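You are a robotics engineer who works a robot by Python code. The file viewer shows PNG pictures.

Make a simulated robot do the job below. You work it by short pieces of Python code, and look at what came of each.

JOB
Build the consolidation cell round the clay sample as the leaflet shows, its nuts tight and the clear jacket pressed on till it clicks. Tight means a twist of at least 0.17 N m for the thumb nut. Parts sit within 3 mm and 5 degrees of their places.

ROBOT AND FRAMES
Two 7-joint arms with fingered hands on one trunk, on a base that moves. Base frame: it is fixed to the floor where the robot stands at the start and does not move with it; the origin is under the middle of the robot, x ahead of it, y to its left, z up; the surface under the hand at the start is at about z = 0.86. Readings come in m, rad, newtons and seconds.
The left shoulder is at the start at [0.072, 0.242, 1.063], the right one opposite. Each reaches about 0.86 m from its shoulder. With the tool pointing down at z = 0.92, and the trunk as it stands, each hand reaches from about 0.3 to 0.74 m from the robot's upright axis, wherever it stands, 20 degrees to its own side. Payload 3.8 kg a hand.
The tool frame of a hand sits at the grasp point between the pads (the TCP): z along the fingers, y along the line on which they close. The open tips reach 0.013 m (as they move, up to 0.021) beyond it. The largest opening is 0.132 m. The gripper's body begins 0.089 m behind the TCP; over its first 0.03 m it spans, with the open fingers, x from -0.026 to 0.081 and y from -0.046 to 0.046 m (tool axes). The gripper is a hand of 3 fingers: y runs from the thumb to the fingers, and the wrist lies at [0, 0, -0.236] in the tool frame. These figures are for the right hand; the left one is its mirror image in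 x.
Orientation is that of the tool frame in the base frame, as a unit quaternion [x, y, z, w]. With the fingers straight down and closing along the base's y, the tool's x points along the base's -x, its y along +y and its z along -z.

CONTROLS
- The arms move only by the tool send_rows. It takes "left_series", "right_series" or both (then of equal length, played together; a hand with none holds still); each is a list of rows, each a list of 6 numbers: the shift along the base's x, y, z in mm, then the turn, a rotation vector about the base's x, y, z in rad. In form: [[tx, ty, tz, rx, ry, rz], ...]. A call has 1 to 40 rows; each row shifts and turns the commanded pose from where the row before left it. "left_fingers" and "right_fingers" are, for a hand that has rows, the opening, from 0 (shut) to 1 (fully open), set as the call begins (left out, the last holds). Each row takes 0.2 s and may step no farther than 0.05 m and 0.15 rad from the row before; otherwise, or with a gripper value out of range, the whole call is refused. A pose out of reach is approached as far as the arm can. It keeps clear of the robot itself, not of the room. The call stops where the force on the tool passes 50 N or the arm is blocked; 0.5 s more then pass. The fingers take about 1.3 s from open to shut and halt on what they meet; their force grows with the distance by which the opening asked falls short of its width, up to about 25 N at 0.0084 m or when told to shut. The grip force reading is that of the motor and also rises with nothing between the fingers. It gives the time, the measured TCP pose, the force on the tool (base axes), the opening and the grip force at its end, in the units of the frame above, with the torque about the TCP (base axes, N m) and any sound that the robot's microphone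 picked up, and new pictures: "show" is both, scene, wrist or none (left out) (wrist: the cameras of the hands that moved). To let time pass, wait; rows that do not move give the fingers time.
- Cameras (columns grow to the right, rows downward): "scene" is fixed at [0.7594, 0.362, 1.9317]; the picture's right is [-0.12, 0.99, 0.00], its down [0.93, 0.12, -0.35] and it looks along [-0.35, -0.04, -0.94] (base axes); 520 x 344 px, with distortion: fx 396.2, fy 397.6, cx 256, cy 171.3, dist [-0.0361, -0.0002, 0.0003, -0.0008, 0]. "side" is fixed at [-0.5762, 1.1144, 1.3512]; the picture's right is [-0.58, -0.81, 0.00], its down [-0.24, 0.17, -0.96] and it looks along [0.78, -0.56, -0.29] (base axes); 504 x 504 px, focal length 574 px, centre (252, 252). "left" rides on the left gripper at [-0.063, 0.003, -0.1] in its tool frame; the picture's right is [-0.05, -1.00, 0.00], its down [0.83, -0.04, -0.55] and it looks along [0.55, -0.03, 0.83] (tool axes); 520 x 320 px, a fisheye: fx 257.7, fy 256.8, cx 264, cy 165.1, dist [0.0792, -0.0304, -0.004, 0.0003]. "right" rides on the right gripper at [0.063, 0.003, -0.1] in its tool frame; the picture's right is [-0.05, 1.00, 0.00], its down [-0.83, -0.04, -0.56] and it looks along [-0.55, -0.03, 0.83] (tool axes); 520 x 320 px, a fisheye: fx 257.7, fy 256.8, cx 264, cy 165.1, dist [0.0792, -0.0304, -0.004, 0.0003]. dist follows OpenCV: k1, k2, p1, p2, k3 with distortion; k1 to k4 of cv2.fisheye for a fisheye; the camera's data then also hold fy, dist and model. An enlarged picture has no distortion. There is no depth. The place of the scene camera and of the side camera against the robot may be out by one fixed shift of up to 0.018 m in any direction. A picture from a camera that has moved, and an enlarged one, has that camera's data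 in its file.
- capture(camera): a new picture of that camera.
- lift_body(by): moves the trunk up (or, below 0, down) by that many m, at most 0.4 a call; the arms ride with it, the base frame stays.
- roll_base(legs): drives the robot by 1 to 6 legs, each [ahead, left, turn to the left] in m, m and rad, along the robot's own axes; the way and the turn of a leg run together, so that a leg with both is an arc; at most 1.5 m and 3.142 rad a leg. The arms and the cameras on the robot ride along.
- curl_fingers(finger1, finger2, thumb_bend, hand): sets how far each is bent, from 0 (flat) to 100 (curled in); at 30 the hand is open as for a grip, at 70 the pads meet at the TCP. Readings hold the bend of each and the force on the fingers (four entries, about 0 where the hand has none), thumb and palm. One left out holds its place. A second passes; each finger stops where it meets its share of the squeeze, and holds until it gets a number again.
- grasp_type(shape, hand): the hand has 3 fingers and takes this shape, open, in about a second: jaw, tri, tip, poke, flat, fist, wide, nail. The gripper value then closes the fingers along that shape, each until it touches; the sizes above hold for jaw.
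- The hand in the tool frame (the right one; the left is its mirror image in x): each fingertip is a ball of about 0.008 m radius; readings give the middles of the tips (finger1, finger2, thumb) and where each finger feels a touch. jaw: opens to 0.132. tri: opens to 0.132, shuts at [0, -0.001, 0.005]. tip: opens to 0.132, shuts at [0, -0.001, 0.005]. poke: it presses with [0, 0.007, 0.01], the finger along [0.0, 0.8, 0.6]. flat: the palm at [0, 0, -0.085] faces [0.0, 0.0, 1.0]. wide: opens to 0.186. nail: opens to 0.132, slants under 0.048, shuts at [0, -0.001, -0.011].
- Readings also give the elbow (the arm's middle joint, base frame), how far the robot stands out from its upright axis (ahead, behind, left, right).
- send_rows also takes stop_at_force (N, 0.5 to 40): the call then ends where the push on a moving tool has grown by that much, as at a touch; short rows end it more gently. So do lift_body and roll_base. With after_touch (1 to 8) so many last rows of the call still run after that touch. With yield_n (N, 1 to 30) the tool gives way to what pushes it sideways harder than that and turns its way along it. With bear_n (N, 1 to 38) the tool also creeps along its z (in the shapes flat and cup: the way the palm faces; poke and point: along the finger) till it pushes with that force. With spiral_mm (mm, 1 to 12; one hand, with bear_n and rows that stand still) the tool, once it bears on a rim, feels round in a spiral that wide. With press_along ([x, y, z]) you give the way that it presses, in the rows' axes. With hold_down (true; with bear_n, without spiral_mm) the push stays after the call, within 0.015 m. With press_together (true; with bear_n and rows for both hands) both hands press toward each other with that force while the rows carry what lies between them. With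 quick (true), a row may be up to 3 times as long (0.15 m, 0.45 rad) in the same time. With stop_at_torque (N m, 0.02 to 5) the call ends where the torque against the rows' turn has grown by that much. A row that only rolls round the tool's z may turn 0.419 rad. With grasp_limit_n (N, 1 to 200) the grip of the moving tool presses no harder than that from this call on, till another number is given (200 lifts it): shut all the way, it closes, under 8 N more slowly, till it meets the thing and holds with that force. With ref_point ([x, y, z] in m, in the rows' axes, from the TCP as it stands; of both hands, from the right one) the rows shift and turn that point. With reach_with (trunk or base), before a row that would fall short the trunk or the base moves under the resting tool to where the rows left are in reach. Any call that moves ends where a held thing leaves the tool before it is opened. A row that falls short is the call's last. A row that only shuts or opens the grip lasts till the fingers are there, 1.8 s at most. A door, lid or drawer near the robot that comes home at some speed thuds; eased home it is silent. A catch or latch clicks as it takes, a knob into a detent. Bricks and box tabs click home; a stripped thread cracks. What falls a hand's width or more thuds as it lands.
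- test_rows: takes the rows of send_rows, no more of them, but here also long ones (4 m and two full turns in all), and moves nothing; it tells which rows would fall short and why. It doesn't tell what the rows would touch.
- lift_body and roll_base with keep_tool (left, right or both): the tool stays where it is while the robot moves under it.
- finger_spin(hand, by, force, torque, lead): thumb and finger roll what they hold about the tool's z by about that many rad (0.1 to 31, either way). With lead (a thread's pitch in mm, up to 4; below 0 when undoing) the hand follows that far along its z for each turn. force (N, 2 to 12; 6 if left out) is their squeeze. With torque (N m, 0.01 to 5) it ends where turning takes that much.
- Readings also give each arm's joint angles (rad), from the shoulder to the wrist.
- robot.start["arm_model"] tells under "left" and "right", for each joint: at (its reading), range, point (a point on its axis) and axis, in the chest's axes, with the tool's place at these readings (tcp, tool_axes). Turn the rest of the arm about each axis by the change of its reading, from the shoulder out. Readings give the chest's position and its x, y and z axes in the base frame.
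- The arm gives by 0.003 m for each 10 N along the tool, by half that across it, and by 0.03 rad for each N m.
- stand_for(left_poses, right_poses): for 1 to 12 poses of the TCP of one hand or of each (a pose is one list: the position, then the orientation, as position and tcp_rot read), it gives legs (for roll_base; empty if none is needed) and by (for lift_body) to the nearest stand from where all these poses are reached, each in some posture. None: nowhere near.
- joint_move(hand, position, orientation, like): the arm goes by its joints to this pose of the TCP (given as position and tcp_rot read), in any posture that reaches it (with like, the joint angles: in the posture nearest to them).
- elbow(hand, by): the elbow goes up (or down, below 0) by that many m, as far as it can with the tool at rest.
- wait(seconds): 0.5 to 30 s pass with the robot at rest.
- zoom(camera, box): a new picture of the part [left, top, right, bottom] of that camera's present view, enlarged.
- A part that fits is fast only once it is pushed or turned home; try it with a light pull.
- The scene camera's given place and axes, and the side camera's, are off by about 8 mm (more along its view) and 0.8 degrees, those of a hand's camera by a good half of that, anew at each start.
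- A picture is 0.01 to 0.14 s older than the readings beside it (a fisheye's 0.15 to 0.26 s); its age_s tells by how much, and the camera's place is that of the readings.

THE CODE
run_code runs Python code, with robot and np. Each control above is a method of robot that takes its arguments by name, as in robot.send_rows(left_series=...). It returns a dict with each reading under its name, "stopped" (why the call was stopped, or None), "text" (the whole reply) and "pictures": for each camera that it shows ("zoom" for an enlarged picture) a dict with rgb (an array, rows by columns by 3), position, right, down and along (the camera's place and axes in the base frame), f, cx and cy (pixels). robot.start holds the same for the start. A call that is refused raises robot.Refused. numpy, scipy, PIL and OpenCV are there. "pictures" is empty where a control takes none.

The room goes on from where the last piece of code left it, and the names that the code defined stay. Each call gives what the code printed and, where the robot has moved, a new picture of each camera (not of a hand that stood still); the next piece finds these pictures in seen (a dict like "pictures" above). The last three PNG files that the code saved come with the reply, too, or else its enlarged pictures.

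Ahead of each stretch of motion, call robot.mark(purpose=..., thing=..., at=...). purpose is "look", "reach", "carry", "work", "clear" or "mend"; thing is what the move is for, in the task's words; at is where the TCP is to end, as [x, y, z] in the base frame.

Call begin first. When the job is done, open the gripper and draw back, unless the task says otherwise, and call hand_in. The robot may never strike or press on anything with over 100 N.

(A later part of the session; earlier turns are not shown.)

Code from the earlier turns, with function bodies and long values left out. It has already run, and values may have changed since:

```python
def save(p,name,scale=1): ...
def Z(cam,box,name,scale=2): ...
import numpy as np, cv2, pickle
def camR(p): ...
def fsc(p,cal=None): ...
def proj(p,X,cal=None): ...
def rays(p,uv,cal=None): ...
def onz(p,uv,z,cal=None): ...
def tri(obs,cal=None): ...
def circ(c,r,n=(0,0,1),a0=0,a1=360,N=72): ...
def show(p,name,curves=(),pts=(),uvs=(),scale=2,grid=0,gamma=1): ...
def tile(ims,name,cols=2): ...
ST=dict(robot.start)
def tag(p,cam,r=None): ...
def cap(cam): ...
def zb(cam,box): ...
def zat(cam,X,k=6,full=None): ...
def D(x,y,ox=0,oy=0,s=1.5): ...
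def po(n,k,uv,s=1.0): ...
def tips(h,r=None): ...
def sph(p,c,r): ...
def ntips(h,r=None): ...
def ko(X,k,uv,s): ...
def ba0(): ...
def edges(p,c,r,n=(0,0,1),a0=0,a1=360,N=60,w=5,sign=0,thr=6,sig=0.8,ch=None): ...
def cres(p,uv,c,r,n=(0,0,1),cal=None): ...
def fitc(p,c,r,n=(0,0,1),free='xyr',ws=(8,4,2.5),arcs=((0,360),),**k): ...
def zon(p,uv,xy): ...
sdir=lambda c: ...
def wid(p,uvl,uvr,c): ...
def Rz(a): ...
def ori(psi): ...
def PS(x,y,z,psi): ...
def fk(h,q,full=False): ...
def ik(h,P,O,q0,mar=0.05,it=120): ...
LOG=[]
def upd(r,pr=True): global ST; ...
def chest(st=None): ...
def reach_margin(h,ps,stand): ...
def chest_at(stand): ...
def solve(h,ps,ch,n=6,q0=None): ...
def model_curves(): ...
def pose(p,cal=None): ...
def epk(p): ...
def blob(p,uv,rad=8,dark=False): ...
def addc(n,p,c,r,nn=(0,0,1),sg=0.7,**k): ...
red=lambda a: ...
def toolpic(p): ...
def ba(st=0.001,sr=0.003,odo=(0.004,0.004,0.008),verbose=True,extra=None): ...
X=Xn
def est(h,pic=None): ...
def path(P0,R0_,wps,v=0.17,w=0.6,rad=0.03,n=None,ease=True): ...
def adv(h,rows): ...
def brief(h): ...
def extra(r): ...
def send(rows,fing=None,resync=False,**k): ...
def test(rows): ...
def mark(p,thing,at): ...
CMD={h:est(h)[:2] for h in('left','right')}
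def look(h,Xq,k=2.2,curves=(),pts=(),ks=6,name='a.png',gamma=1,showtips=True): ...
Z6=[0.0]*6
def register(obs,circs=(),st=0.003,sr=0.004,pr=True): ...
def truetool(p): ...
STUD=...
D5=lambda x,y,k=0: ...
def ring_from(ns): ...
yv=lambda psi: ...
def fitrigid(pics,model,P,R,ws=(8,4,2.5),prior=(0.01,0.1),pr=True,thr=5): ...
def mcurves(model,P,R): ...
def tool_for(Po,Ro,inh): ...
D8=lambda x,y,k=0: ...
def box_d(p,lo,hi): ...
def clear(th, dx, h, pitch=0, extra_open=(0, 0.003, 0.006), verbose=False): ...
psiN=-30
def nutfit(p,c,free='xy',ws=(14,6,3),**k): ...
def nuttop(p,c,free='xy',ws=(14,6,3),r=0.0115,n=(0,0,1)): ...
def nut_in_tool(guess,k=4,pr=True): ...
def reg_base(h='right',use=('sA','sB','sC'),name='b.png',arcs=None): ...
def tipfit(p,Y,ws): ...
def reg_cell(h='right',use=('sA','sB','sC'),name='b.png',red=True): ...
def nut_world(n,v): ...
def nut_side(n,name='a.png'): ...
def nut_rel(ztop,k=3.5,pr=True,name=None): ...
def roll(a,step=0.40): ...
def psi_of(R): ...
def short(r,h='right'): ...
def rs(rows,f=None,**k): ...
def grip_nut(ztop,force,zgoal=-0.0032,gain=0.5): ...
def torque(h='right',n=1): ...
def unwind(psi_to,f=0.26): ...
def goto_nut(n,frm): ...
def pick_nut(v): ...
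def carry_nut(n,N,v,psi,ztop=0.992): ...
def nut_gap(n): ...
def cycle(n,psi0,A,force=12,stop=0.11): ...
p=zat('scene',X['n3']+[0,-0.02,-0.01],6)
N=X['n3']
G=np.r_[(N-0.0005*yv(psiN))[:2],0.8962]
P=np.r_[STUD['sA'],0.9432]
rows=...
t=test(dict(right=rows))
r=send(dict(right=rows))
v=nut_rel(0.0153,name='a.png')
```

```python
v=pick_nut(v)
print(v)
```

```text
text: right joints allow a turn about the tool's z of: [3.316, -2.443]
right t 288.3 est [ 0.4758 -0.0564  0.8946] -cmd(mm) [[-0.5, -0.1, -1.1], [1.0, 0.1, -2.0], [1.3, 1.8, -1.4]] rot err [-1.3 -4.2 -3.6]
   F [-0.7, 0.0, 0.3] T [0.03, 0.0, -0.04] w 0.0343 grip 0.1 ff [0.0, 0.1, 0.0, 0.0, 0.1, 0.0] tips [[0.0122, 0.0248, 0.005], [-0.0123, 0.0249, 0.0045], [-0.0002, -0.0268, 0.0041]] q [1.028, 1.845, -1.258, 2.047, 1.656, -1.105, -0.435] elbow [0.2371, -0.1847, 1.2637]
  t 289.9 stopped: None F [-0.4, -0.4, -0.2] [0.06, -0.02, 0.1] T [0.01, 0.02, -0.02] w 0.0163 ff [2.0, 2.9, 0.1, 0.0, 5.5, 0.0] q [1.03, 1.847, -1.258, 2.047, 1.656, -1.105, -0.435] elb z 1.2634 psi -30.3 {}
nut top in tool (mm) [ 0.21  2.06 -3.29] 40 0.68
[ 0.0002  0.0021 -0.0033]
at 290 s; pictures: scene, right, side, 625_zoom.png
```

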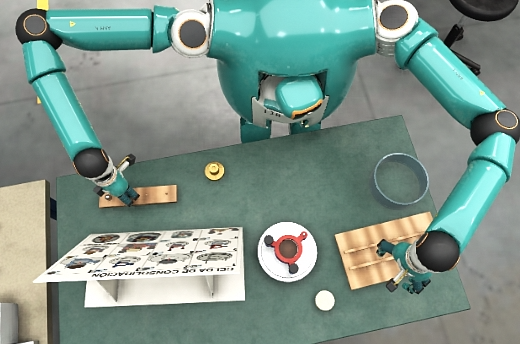

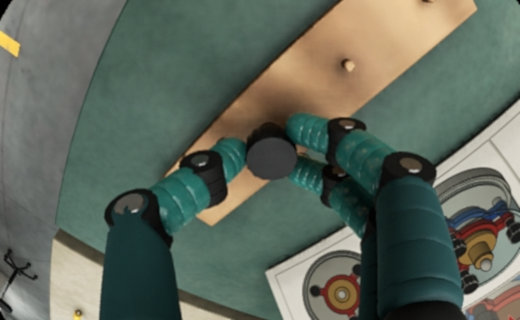

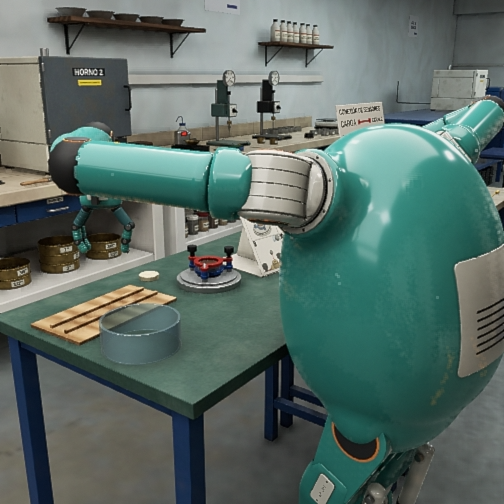

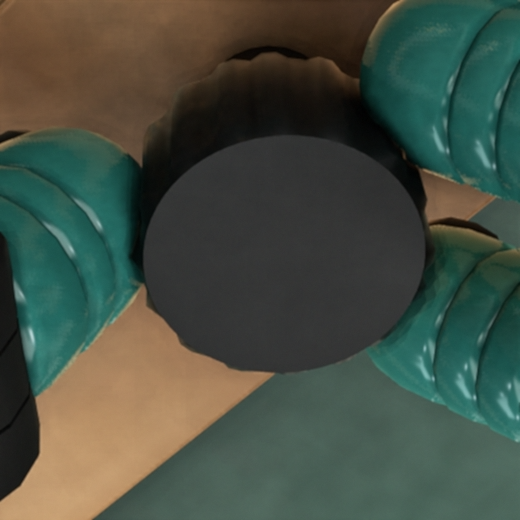

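```python
print(ST['right_fingertips'],ST['right_touch'])
full=cap('right'); Pt,Rt=truetool(full); g=Pt+Rt.apply(v); n=Rt.apply([0,0,1])
ph=zat('right',g+0.008*n,3.5,full)
cur=[circ(g,0.01155,n),circ(g+0.0137*n,0.0122,n),circ(g+0.028*n,0.0064,n)]
show(ph,'a.png',curves=cur,scale=2,gamma=0.5,grid=50)
for l in LOG:
    if 'right_fingertips' in l and l.get('time_s',0)>140 and 0.015<l['right_gripper_width']<0.019: print(l['time_s'],l['right_fingertips'],l['right_finger forces'])
```

```text
[[0.0119, 0.0174, 0.0053], [-0.0124, 0.0154, 0.0055], [-0.0005, -0.0184, 0.0047]] [[0.0074, 0.011, 0.005], [-0.0077, 0.0113, 0.0041], [0.0003, -0.0113, 0.0041]]
183.3 [[0.0118, 0.0146, 0.0047], [-0.012, 0.0146, 0.0057], [0.0006, -0.0189, 0.0043]] [4.0, 6.6, 0.0, 0.0, 8.6, 0.0]
191.6 [[0.0117, 0.0143, 0.0049], [-0.0115, 0.0138, 0.0042], [0.0005, -0.0186, 0.0048]] [4.2, 4.9, 0.0, 0.0, 7.3, 0.0]
192.3 [[0.0117, 0.0143, 0.0049], [-0.0115, 0.0138, 0.0042], [-0.0004, -0.0179, 0.0036]] [9.9, 9.6, 0.1, 0.0, 18.0, 0.0]
194.0 [[0.0117, 0.0143, 0.0049], [-0.012, 0.0136, 0.0048], [-0.0004, -0.0179, 0.0036]] [11.3, 9.2, 0.0, 0.1, 18.5, 0.1]
203.0 [[0.0112, 0.0127, 0.0054], [-0.0128, 0.0158, 0.0055], [0.0001, -0.0175, 0.0044]] [13.8, 8.5, 0.0, 0.1, 20.6, 0.1]
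203.5 [[0.0112, 0.0127, 0.0054], [-0.0128, 0.0158, 0.0055], [0.0001, -0.0175, 0.0044]] [13.8, 8.7, 0.0, 0.0, 20.5, 0.1]
205.5 [[0.0116, 0.0125, 0.0046], [-0.0128, 0.0158, 0.0055], [0.0001, -0.0175, 0.0044]] [15.8, 9.6, 0.0, 0.0, 19.2, 0.1]
206.0 [[0.0116, 0.0125, 0.0046], [-0.0128, 0.0158, 0.0055], [0.0001, -0.0175, 0.0044]] [15.8, 9.4, 0.0, 0.0, 18.9, 0.0]
206.5 [[0.0116, 0.0125, 0.0046], [-0.0128, 0.0158, 0.0055], [0.0001, -0.0175, 0.0044]] [15.8, 9.4, 0.0, 0.0, 18.9, 0.0]
214.7 [[0.0122, 0.015, 0.0049], [-0.0116, 0.016, 0.0049], [0.0, -0.0174, 0.004]] [2.7, 2.4, 0.0, 0.1, 5.2, 0.0]
219.5 [[0.0122, 0.015, 0.0049], [-0.0116, 0.016, 0.0049], [0.0, -0.0174, 0.004]] [3.3, 3.4, 0.0, 0.0, 6.3, 0.0]
221.1 [[0.0122, 0.015, 0.0049], [-0.0116, 0.016, 0.0049], [0.0, -0.0174, 0.004]] [3.3, 4.4, 0.1, 0.0, 7.4, 0.0]
223.0 [[0.0116, 0.014, 0.0045], [-0.0112, 0.0152, 0.0051], [0.0, -0.0174, 0.004]] [3.4, 4.7, 0.1, 0.0, 7.6, 0.0]
226.2 [[0.0116, 0.014, 0.0045], [-0.0112, 0.0152, 0.0051], [0.0, -0.0174, 0.004]] [4.3, 4.1, 0.1, 0.0, 9.8, 0.0]
232.1 [[0.0115, 0.0143, 0.0048], [-0.0121, 0.0162, 0.0065], [0.0002, -0.0178, 0.0042]] [3.0, 5.3, 0.0, 0.1, 8.4, 0.1]
241.6 [[0.0118, 0.0148, 0.0065], [-0.0126, 0.015, 0.0061], [-0.0008, -0.0213, 0.0041]] [1.4, 0.9, 0.0, 0.0, 1.0, 0.0]
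245.5 [[0.0122, 0.015, 0.0044], [-0.0121, 0.014, 0.0044], [-0.0001, -0.0191, 0.0039]] [5.6, 4.9, 0.1, 0.1, 11.2, 0.1]
252.1 [[0.0119, 0.0162, 0.005], [-0.0121, 0.0138, 0.0044], [0.0002, -0.0173, 0.0041]] [5.2, 4.7, 0.2, 0.0, 12.1, 0.0]
255.3 [[0.0119, 0.0162, 0.005], [-0.0121, 0.0138, 0.0044], [-0.0002, -0.017, 0.0047]] [5.9, 5.5, 0.0, 0.1, 12.5, 0.0]
260.6 [[0.0121, 0.0165, 0.0061], [-0.0115, 0.0147, 0.005], [0.0006, -0.0201, 0.0054]] [0.9, 0.7, 0.0, 0.1, 2.8, 0.1]
264.0 [[0.0122, 0.0162, 0.0049], [-0.0124, 0.0154, 0.004], [0.0, -0.0178, 0.004]] [6.0, 5.3, 0.0, 0.0, 12.1, 0.0]
269.6 [[0.0128, 0.0138, 0.0046], [-0.0122, 0.0152, 0.0051], [-0.0001, -0.0164, 0.0039]] [8.3, 10.3, 0.0, 0.0, 20.7, 0.0]
277.4 [[0.0124, 0.0134, 0.0035], [-0.0122, 0.0152, 0.0051], [-0.0001, -0.0164, 0.0039]] [12.6, 10.8, 0.0, 0.0, 20.7, 0.0]
279.3 [[0.0124, 0.0134, 0.0035], [-0.0122, 0.0152, 0.0051], [-0.0001, -0.0164, 0.0039]] [14.3, 10.0, 0.0, 0.0, 20.4, 0.1]
281.0 [[0.0124, 0.0134, 0.0035], [-0.0122, 0.0152, 0.0051], [-0.0001, -0.0164, 0.0039]] [15.6, 10.1, 0.0, 0.0, 21.0, 0.0]
289.9 [[0.0119, 0.0174, 0.0053], [-0.0124, 0.0154, 0.0055], [-0.0005, -0.0184, 0.0047]] [2.0, 2.9, 0.1, 0.0, 5.5, 0.0]
at 290 s; pictures: a.png
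```

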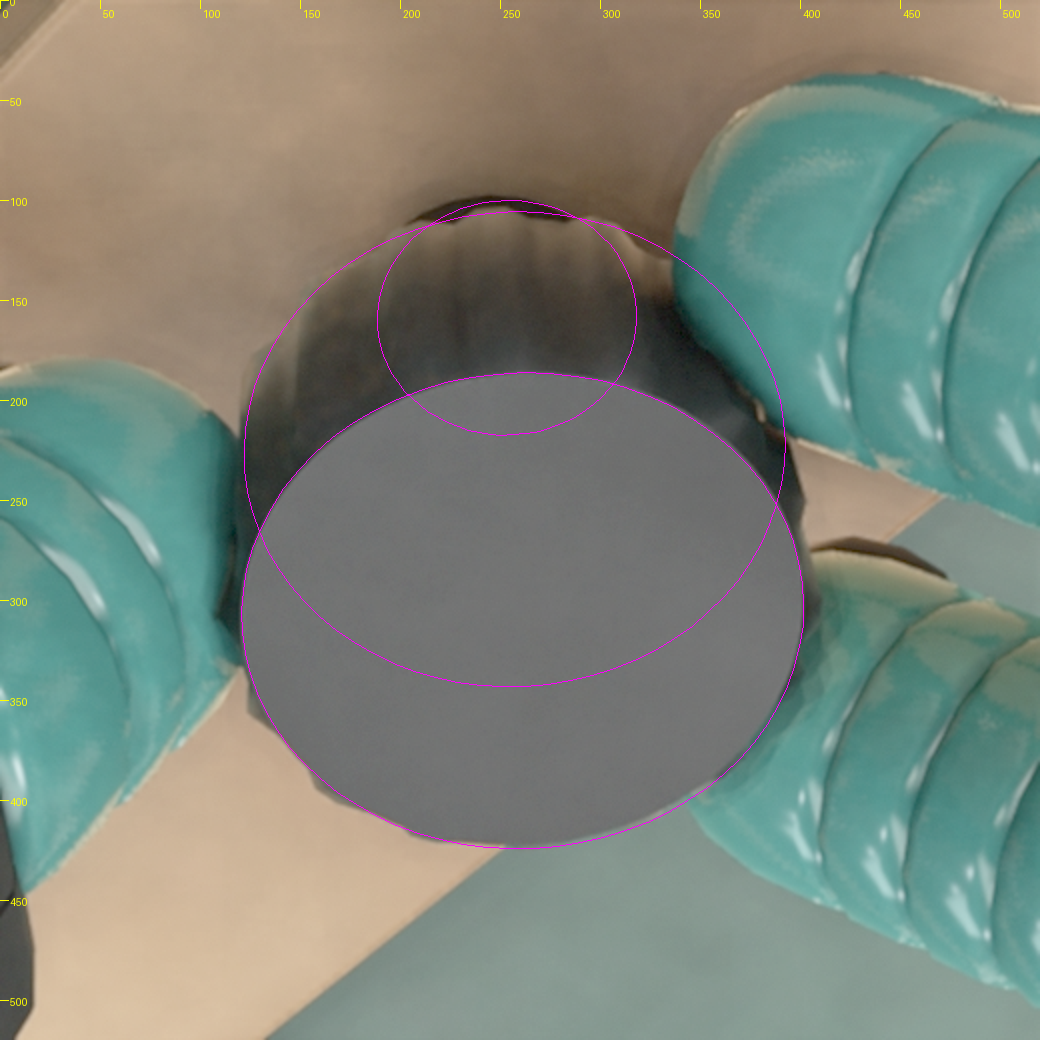

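```python
r=carry_nut('sB',X['n3'],np.array([0.0002,0.0010,-0.0033]),135)
v=nut_rel(-0.0033)
Pt,Rt=reg_cell(use=())
c,ph,ps=nut_world('sB',v)
```

```text
test: every row is in reach
right fingertips at the last pose, as now bent (base frame): [[0.531, 0.425, 0.95], [0.515, 0.443, 0.949], [0.547, 0.458, 0.951]]
  text: left_mean force: [-0.01, 0.25, -0.27] | right_mean force: [-0.01, -0.32, -0.29] | right_touch: [[0.0086, 0.0111, 0.0054], [-0.0077, 0.0114, 0.005], [-0.0001, -0.0115, 0.0041]] | right joints allow a turn about the tool's z of: [5.411, -0.524]
right t 295.6 est [0.5343 0.4461 0.9547] -cmd(mm) [[1.3, -0.6, -1.1], [1.8, 1.1, -1.5], [0.6, 1.3, 0.8]] rot err [ 1.9 -1.9 -1.2]
   F [0.0, 0.4, -0.5] T [0.0, -0.01, 0.01] w 0.016 grip 7.8 ff [3.7, 4.6, 0.0, 0.1, 7.6, 0.0] tips [[0.0122, 0.0156, 0.0049], [-0.0109, 0.0153, 0.006], [-0.0001, -0.0166, 0.0044]] q [1.649, 0.468, -1.241, 1.47, 1.538, -1.59, -2.452] elbow [0.4767, 0.1528, 1.1879]
nut top in tool (mm) [ 0.28  1.87 -3.73] 39 0.5
registered [ 0.3 -0.3 -1.9 -0.3 -1.3  0.1] res [] rms 0.28
tool [0.5341 0.4464 0.9541] [ 1.11  0.92 -1.22] [ 1.7 -4.2  0.1]
top by hand cam [ 0.52  0.27 30.12] 0.52
at 296 s; pictures: scene, right, side, a.png
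```

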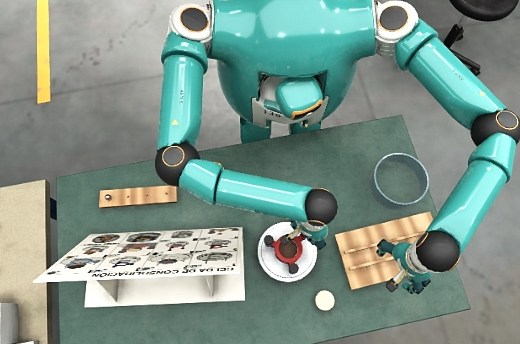

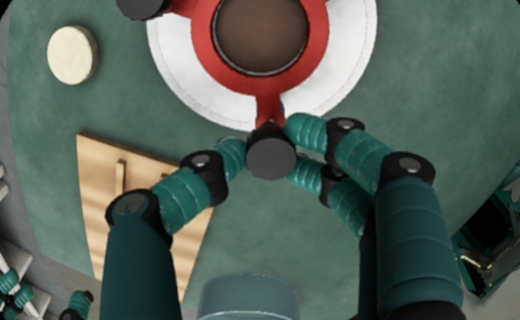

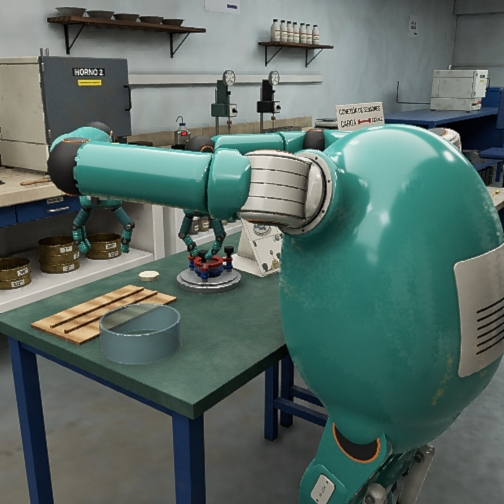

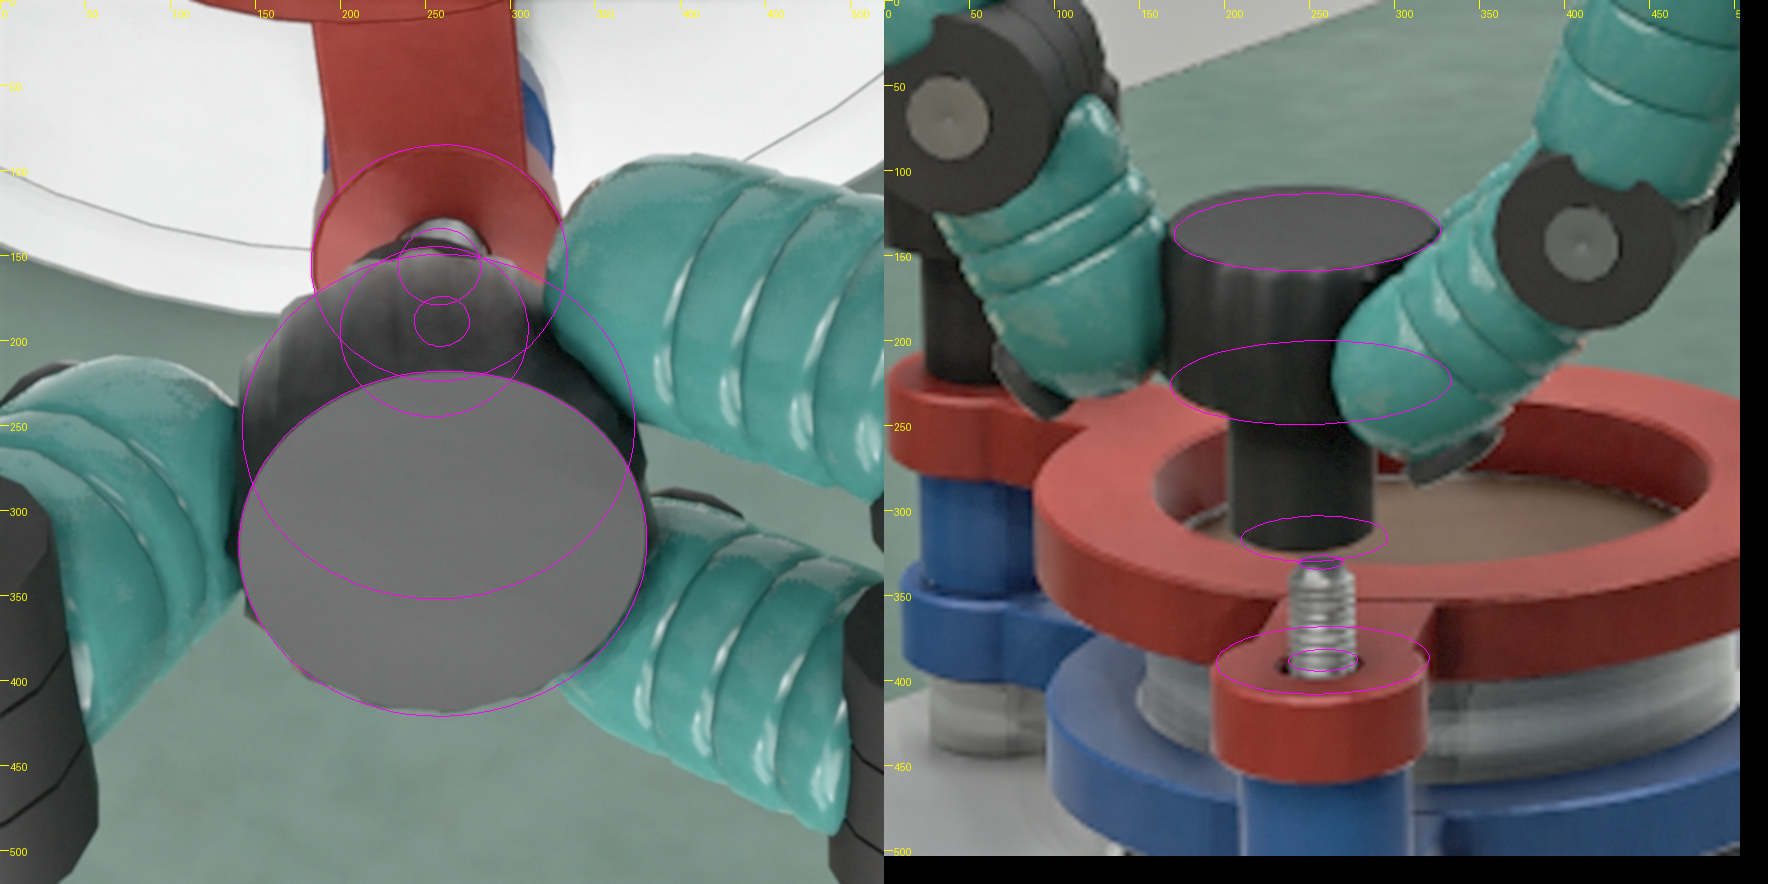

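```python
full=cap('right'); S=np.r_[STUD['sB'],0.9276]
ct=c.copy()
ps2=zat('side',ct,30); c2,_,uv2,e2=nuttop(ps2,ct,free='xz',ws=(8,5,3),r=0.01155) if False else (None,None,None,None)
p1=zat('right',ct-[0,0,0.028]+0.005*np.array([0.707,-0.707,0]),6,full); p2=zat('side',ct-[0,0,0.026],30)
def ov(b,t):
    n=(t-b)/np.linalg.norm(t-b)
    cur=[circ(b,0.0064,n),circ(t,0.01155,n),circ(t-0.0137*n,0.0122,n),circ(S,0.0019),circ(S-[0,0,0.009],0.003),circ(S-[0,0,0.009],0.0093)]
    tile([show(p1,None,curves=cur,scale=1.7,gamma=0.5,grid=50),show(p2,None,curves=cur,scale=1.7,gamma=0.5,grid=50)],'a.png')
s=sdir(S); print(s); lat=np.array([s[1],-s[0],0])
t_=ct+[0.0003,-0.0002,0.0005]; b_=t_-[0,0,0.0275]+np.array([0.0011,0.0005,0]); print(lat,(b_-S)*1000)
ov(b_,t_)
```

```text
[-0.8595  0.5112  0.    ]
[0.5112 0.8595 0.    ] [1.9152 0.5723 3.1225]
at 296 s; pictures: a.png
```

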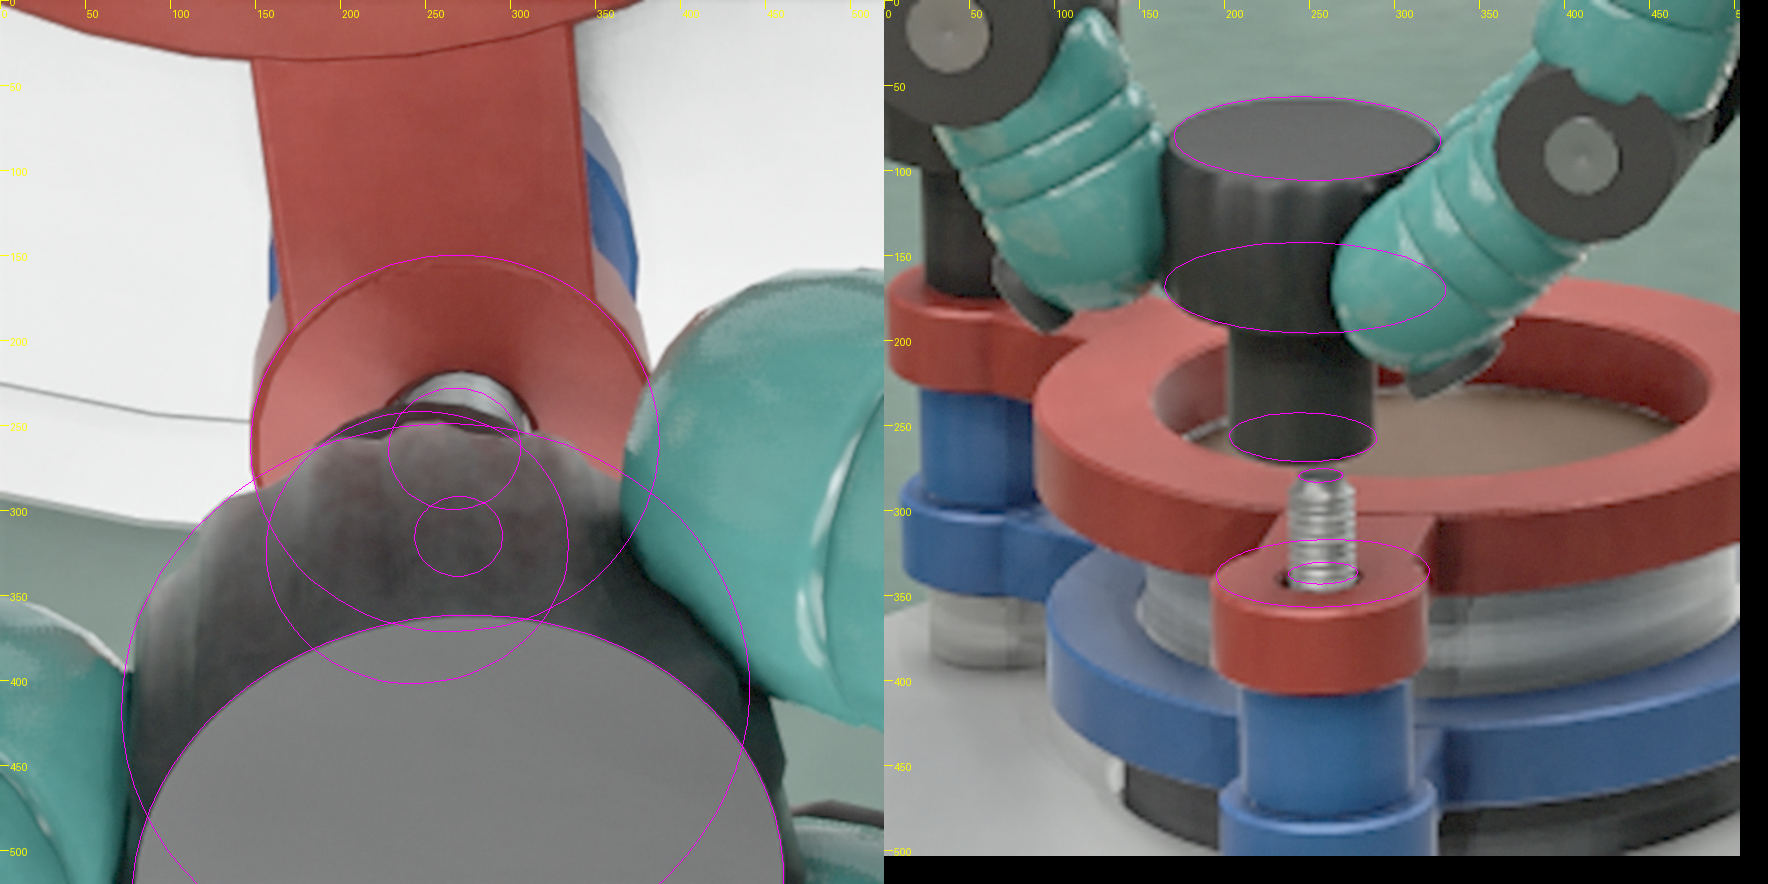

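```python
mark('carry','thumb nut',CMD['right'][0]+[-0.0022,-0.0008,-0.008])
rs([[-1.2,-0.4,-0.6,0,0,0],[-1.0,-0.4,-0.9,0,0,0],Z6,Z6])
v=nut_rel(-0.0035)
Pt,Rt=reg_cell(use=())
c,ph,ps=nut_world('sB',v)
full=cap('right'); p1=zat('right',c-[0,0,0.028]+0.005*np.array([0.707,-0.707,0]),6,full); p2=zat('side',c-[0,0,0.026],30)
t_=c+[0.0003,-0.0002,0.0005]; b_=t_-[0,0,0.0275]+np.array([0.0011,0.0006,0]); print((b_-S)*1000); ov(b_,t_)
```

```text
t 296.5 stopped: None F [0.2, 0.0, -0.9] [0.01, -0.13, -0.02] T [0.0, 0.01, 0.01] w 0.016 ff [3.7, 4.5, 0.0, 0.0, 7.6, 0.0] q [1.646, 0.473, -1.243, 1.482, 1.536, -1.588, -2.443] elb z 1.1854 psi 134.9 {}
nut top in tool (mm) [ 0.22  1.85 -3.58] 40 0.52
registered [-1.2  0.6 -1.3  0.  -0.5  0.2] res [] rms 0.28
tool [0.5319 0.4456 0.9528] [ 1.05  0.96 -0.97] [ 3.2 -4.5 -2.5]
top by hand cam [-1.74 -0.51 28.9 ] 0.54
[-0.3434 -0.1055  1.8998]
at 297 s; pictures: scene, side, a.png
```

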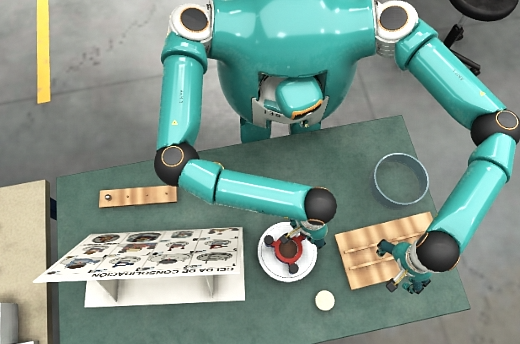

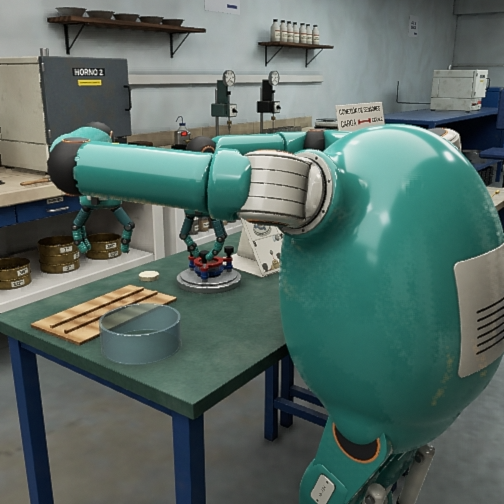

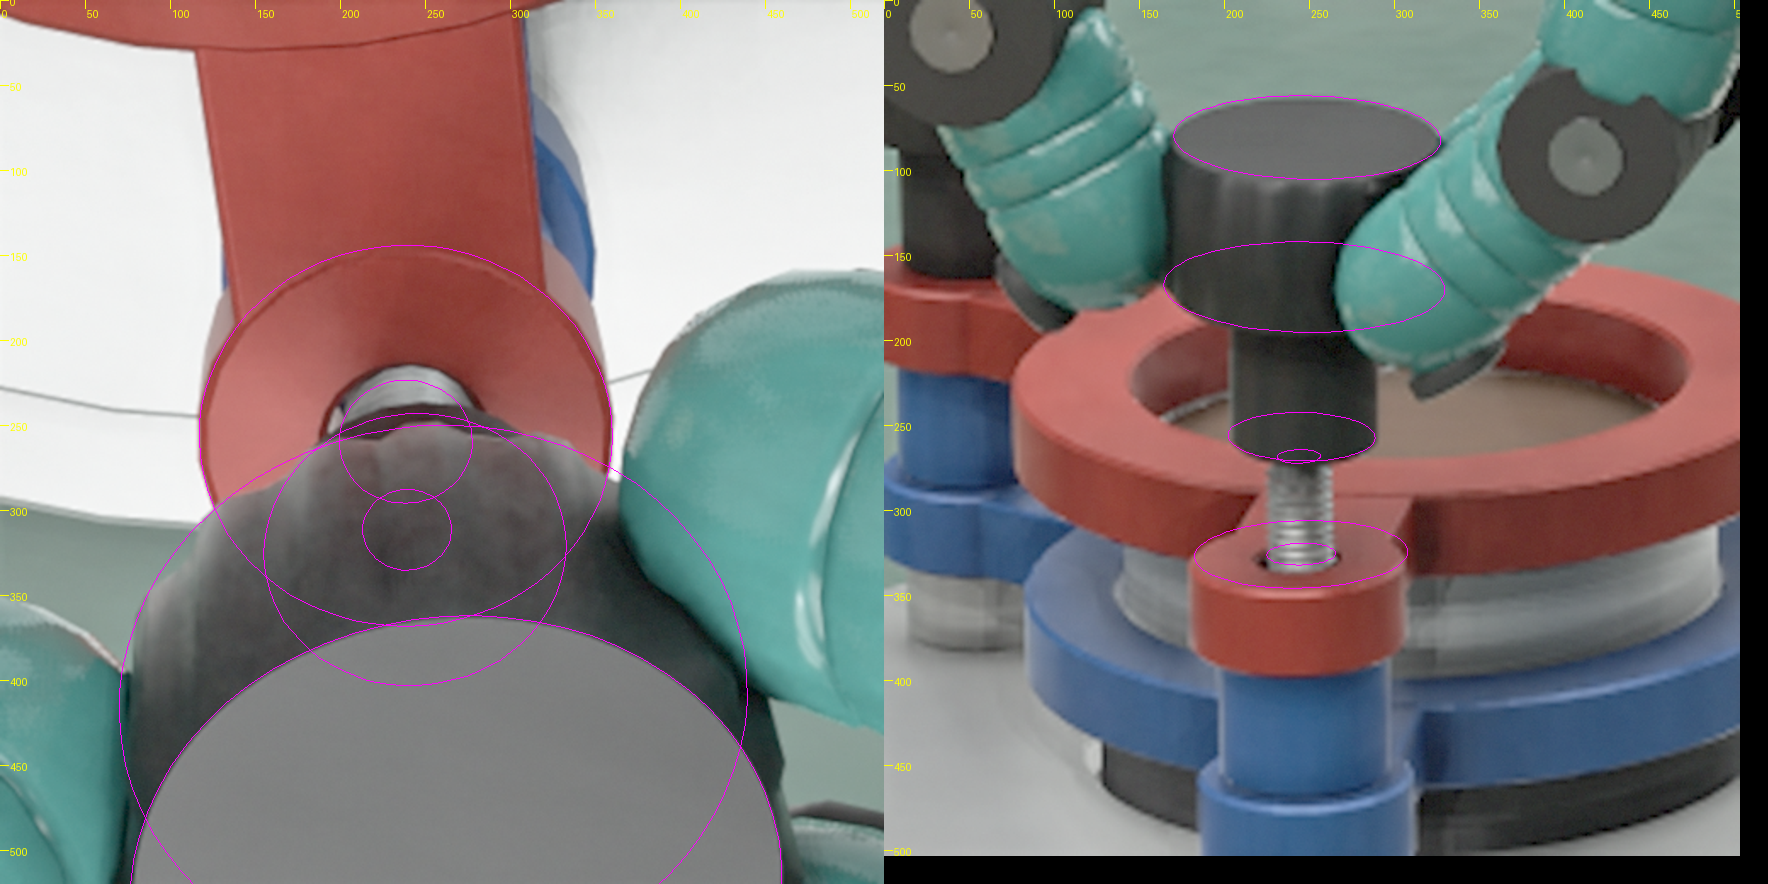

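```python
rows=[[0,0,-1.5,0,0,0]]*2+[[0.2,0.1,-1.5,0,0,0]]*3+[[0,0,-0.7,0,0,0],Z6]
r=rs(rows,stop_at_force=3)
if r.get('stopped'): CMD['right']=(est('right')[0],CMD['right'][1])
v=nut_rel(-0.0036)
Pt,Rt=reg_cell(use=())
c,ph,ps=nut_world('sB',v)
```

```text
t 298.3 stopped: stopped in row 6 (right hand): the force on the tool changed by as much as was asked; the commanded pose now lies on the row's line, as far along as the tool got F [0.6, -0.1, -1.9] None T [0.01, 0.02, 0.01] w 0.0155 ff [3.8, 5.0, 0.0, 0.0, 8.6, 0.1] q [1.637, 0.468, -1.248, 1.477, 1.527, -1.581, -2.447] elb z 1.1811 psi 134.9 {'stopped in row 6 (right hand)': "the force on the tool changed by as much as was asked; the commanded pose now lies on the row's line, as far along as the tool got"}
nut top in tool (mm) [ 0.46  1.23 -3.25] 45 0.14
registered [-1.3 -0.4 -1.1 -0.6 -0.8  0.6] res [] rms 0.3
tool [0.5327 0.4456 0.9464] [-1.2   0.2  -0.29] [ 0.6 -3.6  1.2]
top by hand cam [-0.33 -0.21 22.04] 0.17
at 298 s; pictures: scene, right, side, a.png
```

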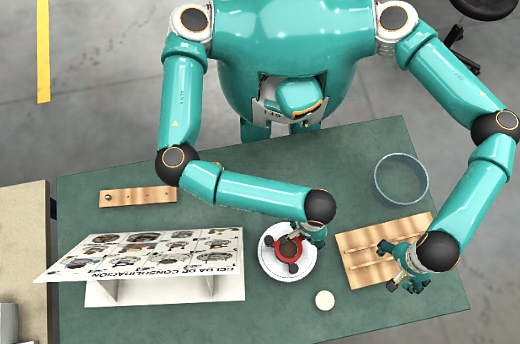

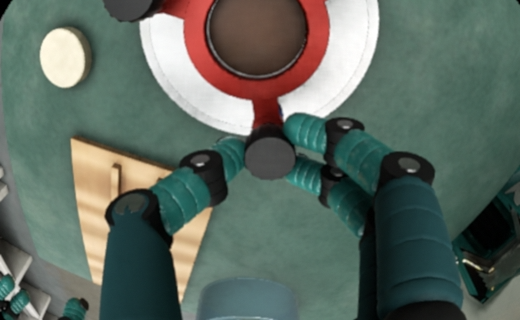

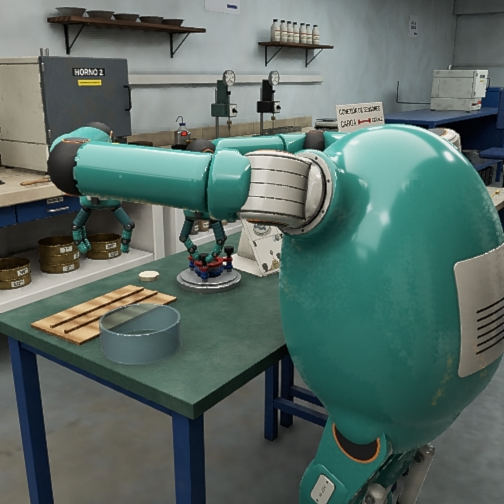

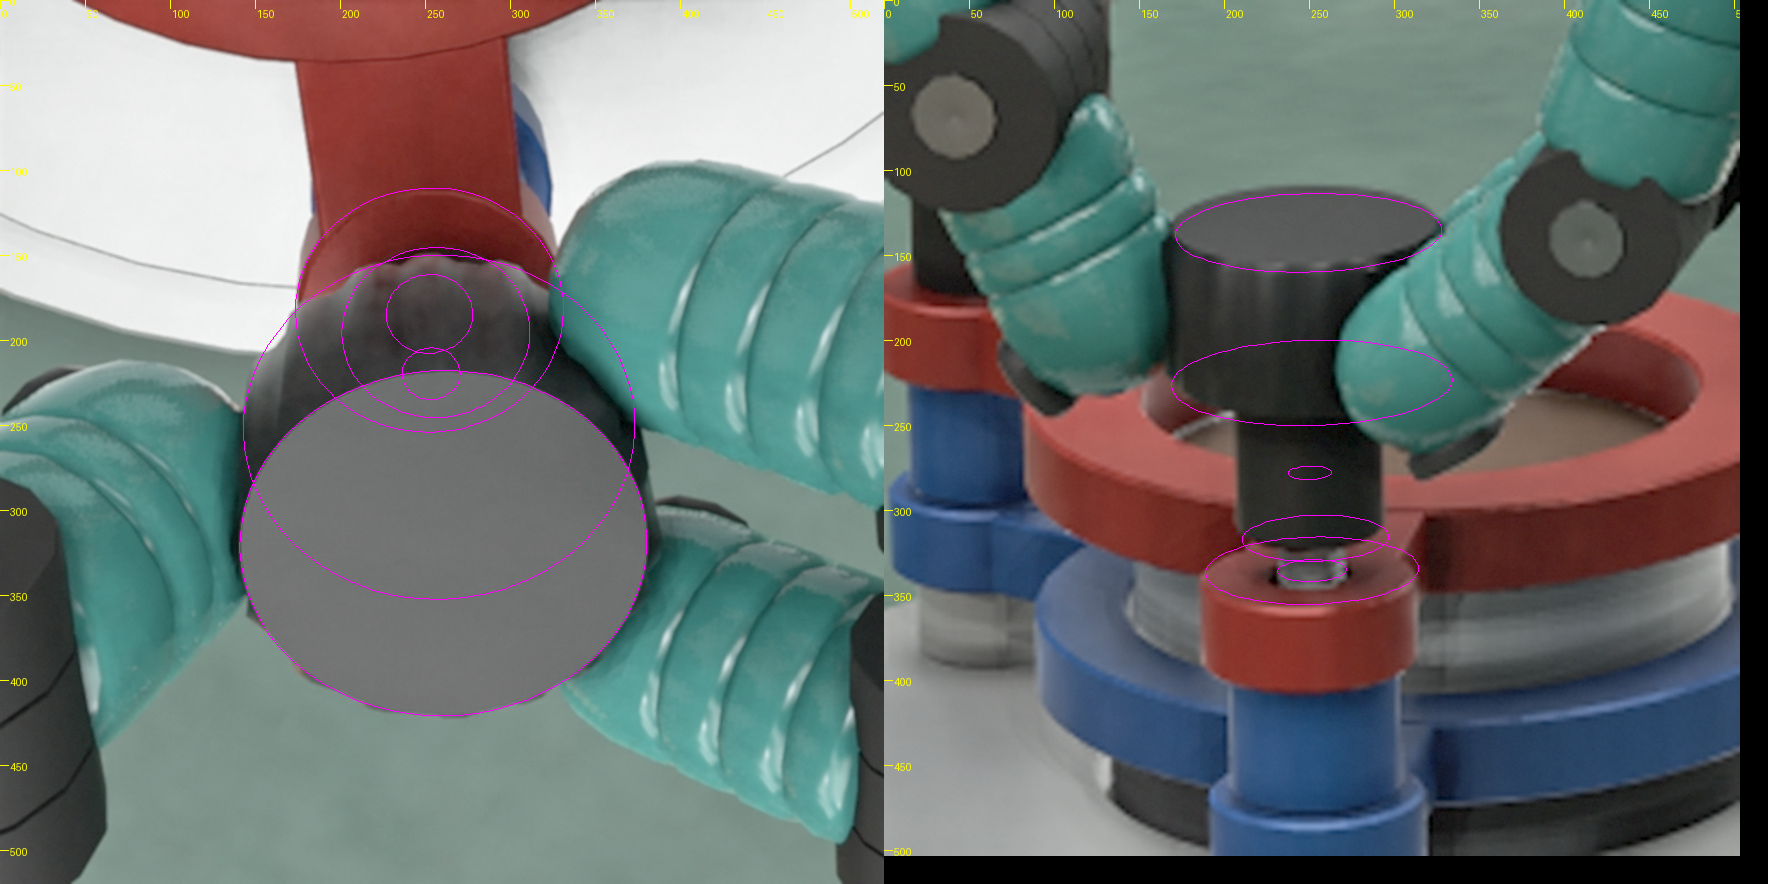

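```python
mark('work','thumb nut',CMD['right'][0]-[0,0,0.004])
r=rs([[0,0,-0.7,0,0,0]]+roll(-np.radians(135+167)),stop_at_torque=0.12)
ph,ps=nut_side('sB')
```

```text
t 301.9 stopped: None F [-1.2, -0.7, -1.9] None T [-0.04, 0.0, 0.02] w 0.0158 ff [5.1, 5.9, 0.0, 0.0, 9.2, 0.0] q [1.541, 0.422, -1.107, 1.471, 1.412, -1.7, 2.813] elb z 1.1528 psi -167.0 {}
at 302 s; pictures: scene, right, side, a.png
```

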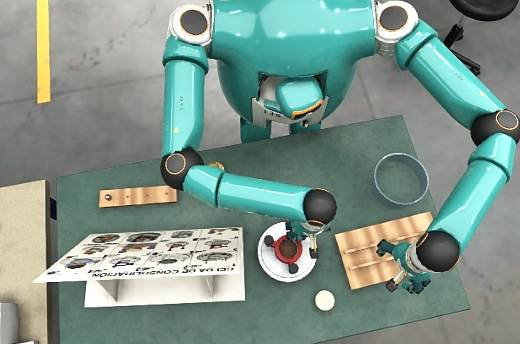

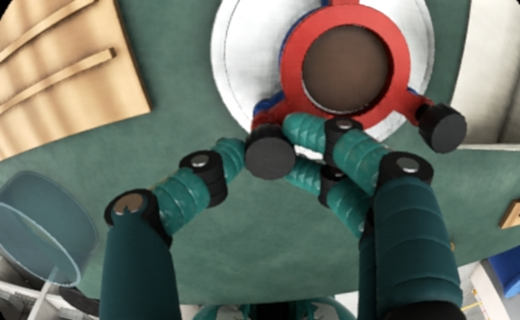

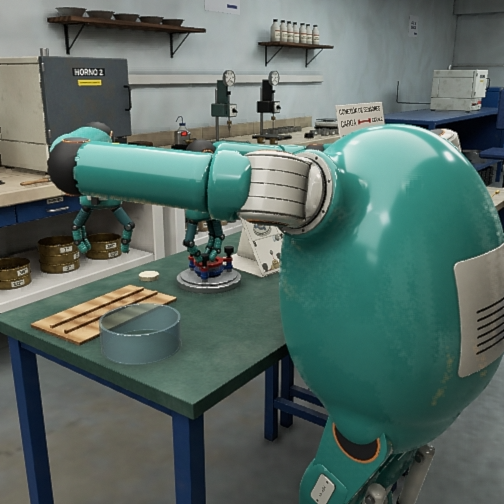

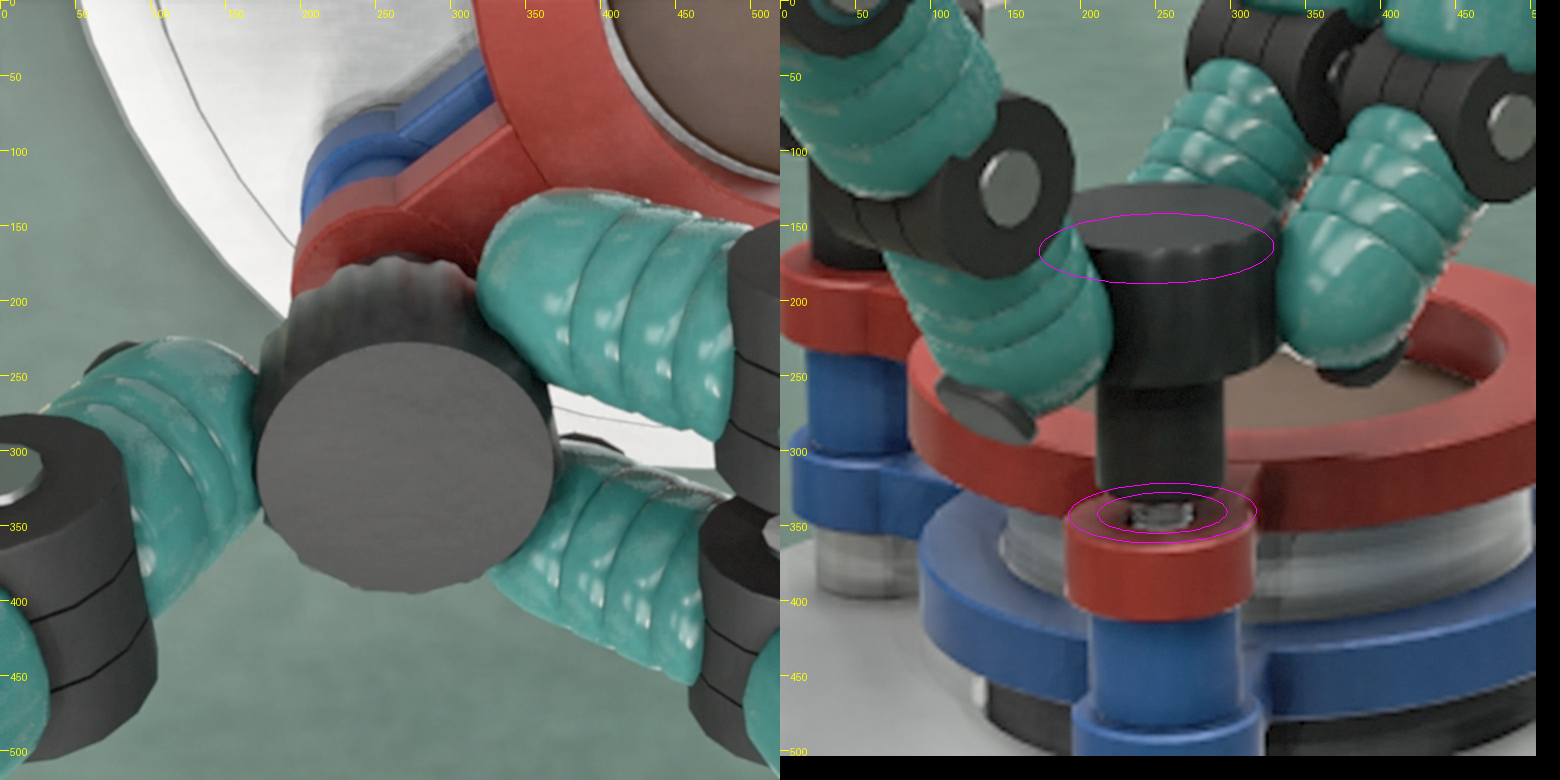

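```python
am=robot.start['arm_model']['right']
print([j['range'] for j in am['joints']] if 'joints' in am else am)
AB=np.radians(140+158)
r=cycle('sB',140,AB)
```

```text
{'at': [2.25147, 0.44907, -0.85888, 1.63694, 1.85371, -2.00992, 0.22881], 'range': [[-1.15192, 2.96706], [-0.40143, 2.56563], [-2.56563, 2.56563], [0.03491, 2.51327], [-2.86234, 2.86234], [-2.00713, 2.00713], [-3.00197, 3.00197]], 'point': [[0.02, -0.1739, 0.0], [0.0359, -0.2331, 0.0317], [0.1102, -0.229, 0.0935], [0.2741, -0.1934, 0.2474], [0.2605, -0.1064, 0.2943], [0.1849, 0.072, 0.3527], [0.2096, 0.072, 0.3036]], 'axis': [[0.0, -0.9553, 0.2955], [0.6293, -0.2297, -0.7424], [0.7685, 0.0419, 0.6384], [-0.5519, -0.4613, 0.6947], [-0.3737, 0.8816, 0.2884], [0.8699, 0.2252, 0.4388], [0.4502, 0.0007, -0.8929]], 'slides': [False, False, False, False, False, False, False], 'tcp': [0.2913, 0.0721, 0.1417], 'tool_axes': [[-0.8929, 0.0017, -0.4502], [0.0012, 1.0, 0.0014], [0.4502, 0.0007, -0.8929]]}
  t 306.7 stopped: None F [-0.3, 0.3, 0.7] None T [0.02, 0.01, 0.0] w 0.0329 ff [0.0, 0.0, 0.1, 0.1, 0.0, 0.1] q [1.635, 0.463, -1.241, 1.477, 1.522, -1.592, -2.534] elb z 1.179 psi 140.1 {}
nut top in tool (mm) [ 1.49  0.67 -2.86] 44 0.22
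  t 308.4 stopped: None F [0.9, 1.4, -0.4] [1.14, 1.84, 0.36] T [0.0, -0.06, -0.01] w 0.0152 ff [5.7, 5.0, 0.1, 0.0, 13.3, 0.0] q [1.634, 0.466, -1.241, 1.478, 1.522, -1.59, -2.532] elb z 1.1812 psi 140.0 {}
  t 312.1 stopped: None F [-1.9, -0.7, -0.9] None T [-0.06, -0.02, 0.01] w 0.0153 ff [7.2, 6.6, 0.1, 0.0, 11.9, 0.0] q [1.548, 0.431, -1.124, 1.473, 1.428, -1.681, 2.653] elb z 1.1525 psi -157.9 {}
gap [-1.6  -1.35]
at 312 s; pictures: scene, right, side, 677_zoom.png, 680_zoom.png
```

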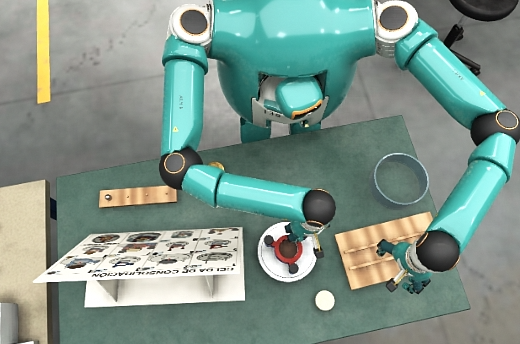

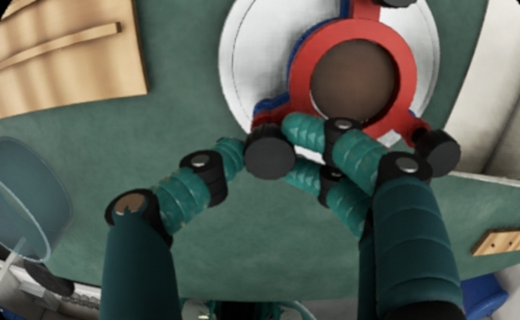

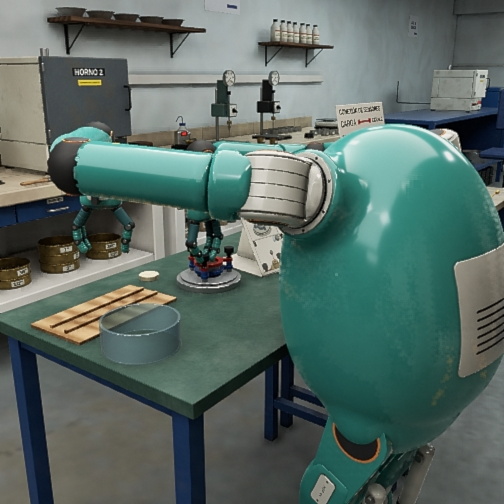

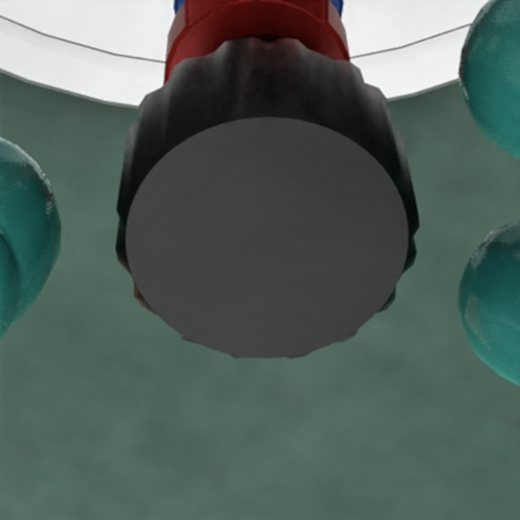

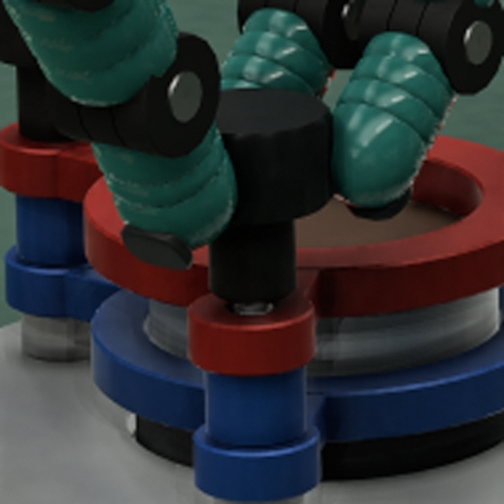

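```python
AB=np.radians(156+169)
r=cycle('sB',156,AB)
assert not r.get('stopped')
r=cycle('sB',156,AB)
ph,ps=nut_side('sB')
```

```text
t 316.7 stopped: None F [-0.3, -0.9, 1.5] None T [-0.01, 0.0, 0.03] w 0.0323 ff [0.1, 0.0, 0.1, 0.0, 0.1, 0.0] q [1.623, 0.459, -1.237, 1.47, 1.517, -1.592, -2.819] elb z 1.1772 psi 156.0 {}
nut top in tool (mm) [ 1.1   1.01 -3.38] 44 0.22
  t 318.2 stopped: None F [0.9, 2.6, 0.2] [0.45, 2.62, -0.26] T [0.01, 0.0, -0.05] w 0.0146 ff [5.3, 5.2, 0.1, 0.1, 13.0, 0.0] q [1.623, 0.459, -1.237, 1.468, 1.517, -1.59, -2.817] elb z 1.1772 psi 155.8 {}
  t 322.0 stopped: None F [-0.4, 2.5, -0.8] None T [0.02, -0.05, 0.02] w 0.0147 ff [6.3, 5.8, 0.0, 0.1, 12.6, 0.0] q [1.534, 0.422, -1.105, 1.47, 1.408, -1.696, 2.841] elb z 1.147 psi -169.1 {}
gap [-1.6  -1.35]
  t 326.9 stopped: None F [-0.2, 0.6, 0.6] None T [0.0, 0.01, -0.02] w 0.0339 ff [0.1, 0.0, 0.0, 0.0, 0.0, 0.1] q [1.642, 0.469, -1.257, 1.475, 1.532, -1.576, -2.819] elb z 1.1825 psi 156.1 {}
nut top in tool (mm) [-0.05  0.49 -2.6 ] 43 0.28
  t 327.9 stopped: None F [-1.0, -0.9, -0.5] [-0.38, 0.0, 0.48] T [0.01, -0.02, 0.0] w 0.0173 ff [1.1, 1.3, 0.0, 0.0, 2.3, 0.0] q [1.642, 0.466, -1.258, 1.473, 1.532, -1.576, -2.815] elb z 1.1813 psi 155.9 {}
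  t 331.8 stopped: None F [-2.2, -0.5, 0.6] None T [0.01, 0.04, 0.0] w 0.0172 ff [4.9, 6.5, 0.1, 0.0, 10.2, 0.0] q [1.536, 0.426, -1.114, 1.473, 1.41, -1.688, 2.847] elb z 1.1511 psi -169.2 {}
gap [-1.6  -1.35]
at 332 s; pictures: scene, right, side, a.png
```

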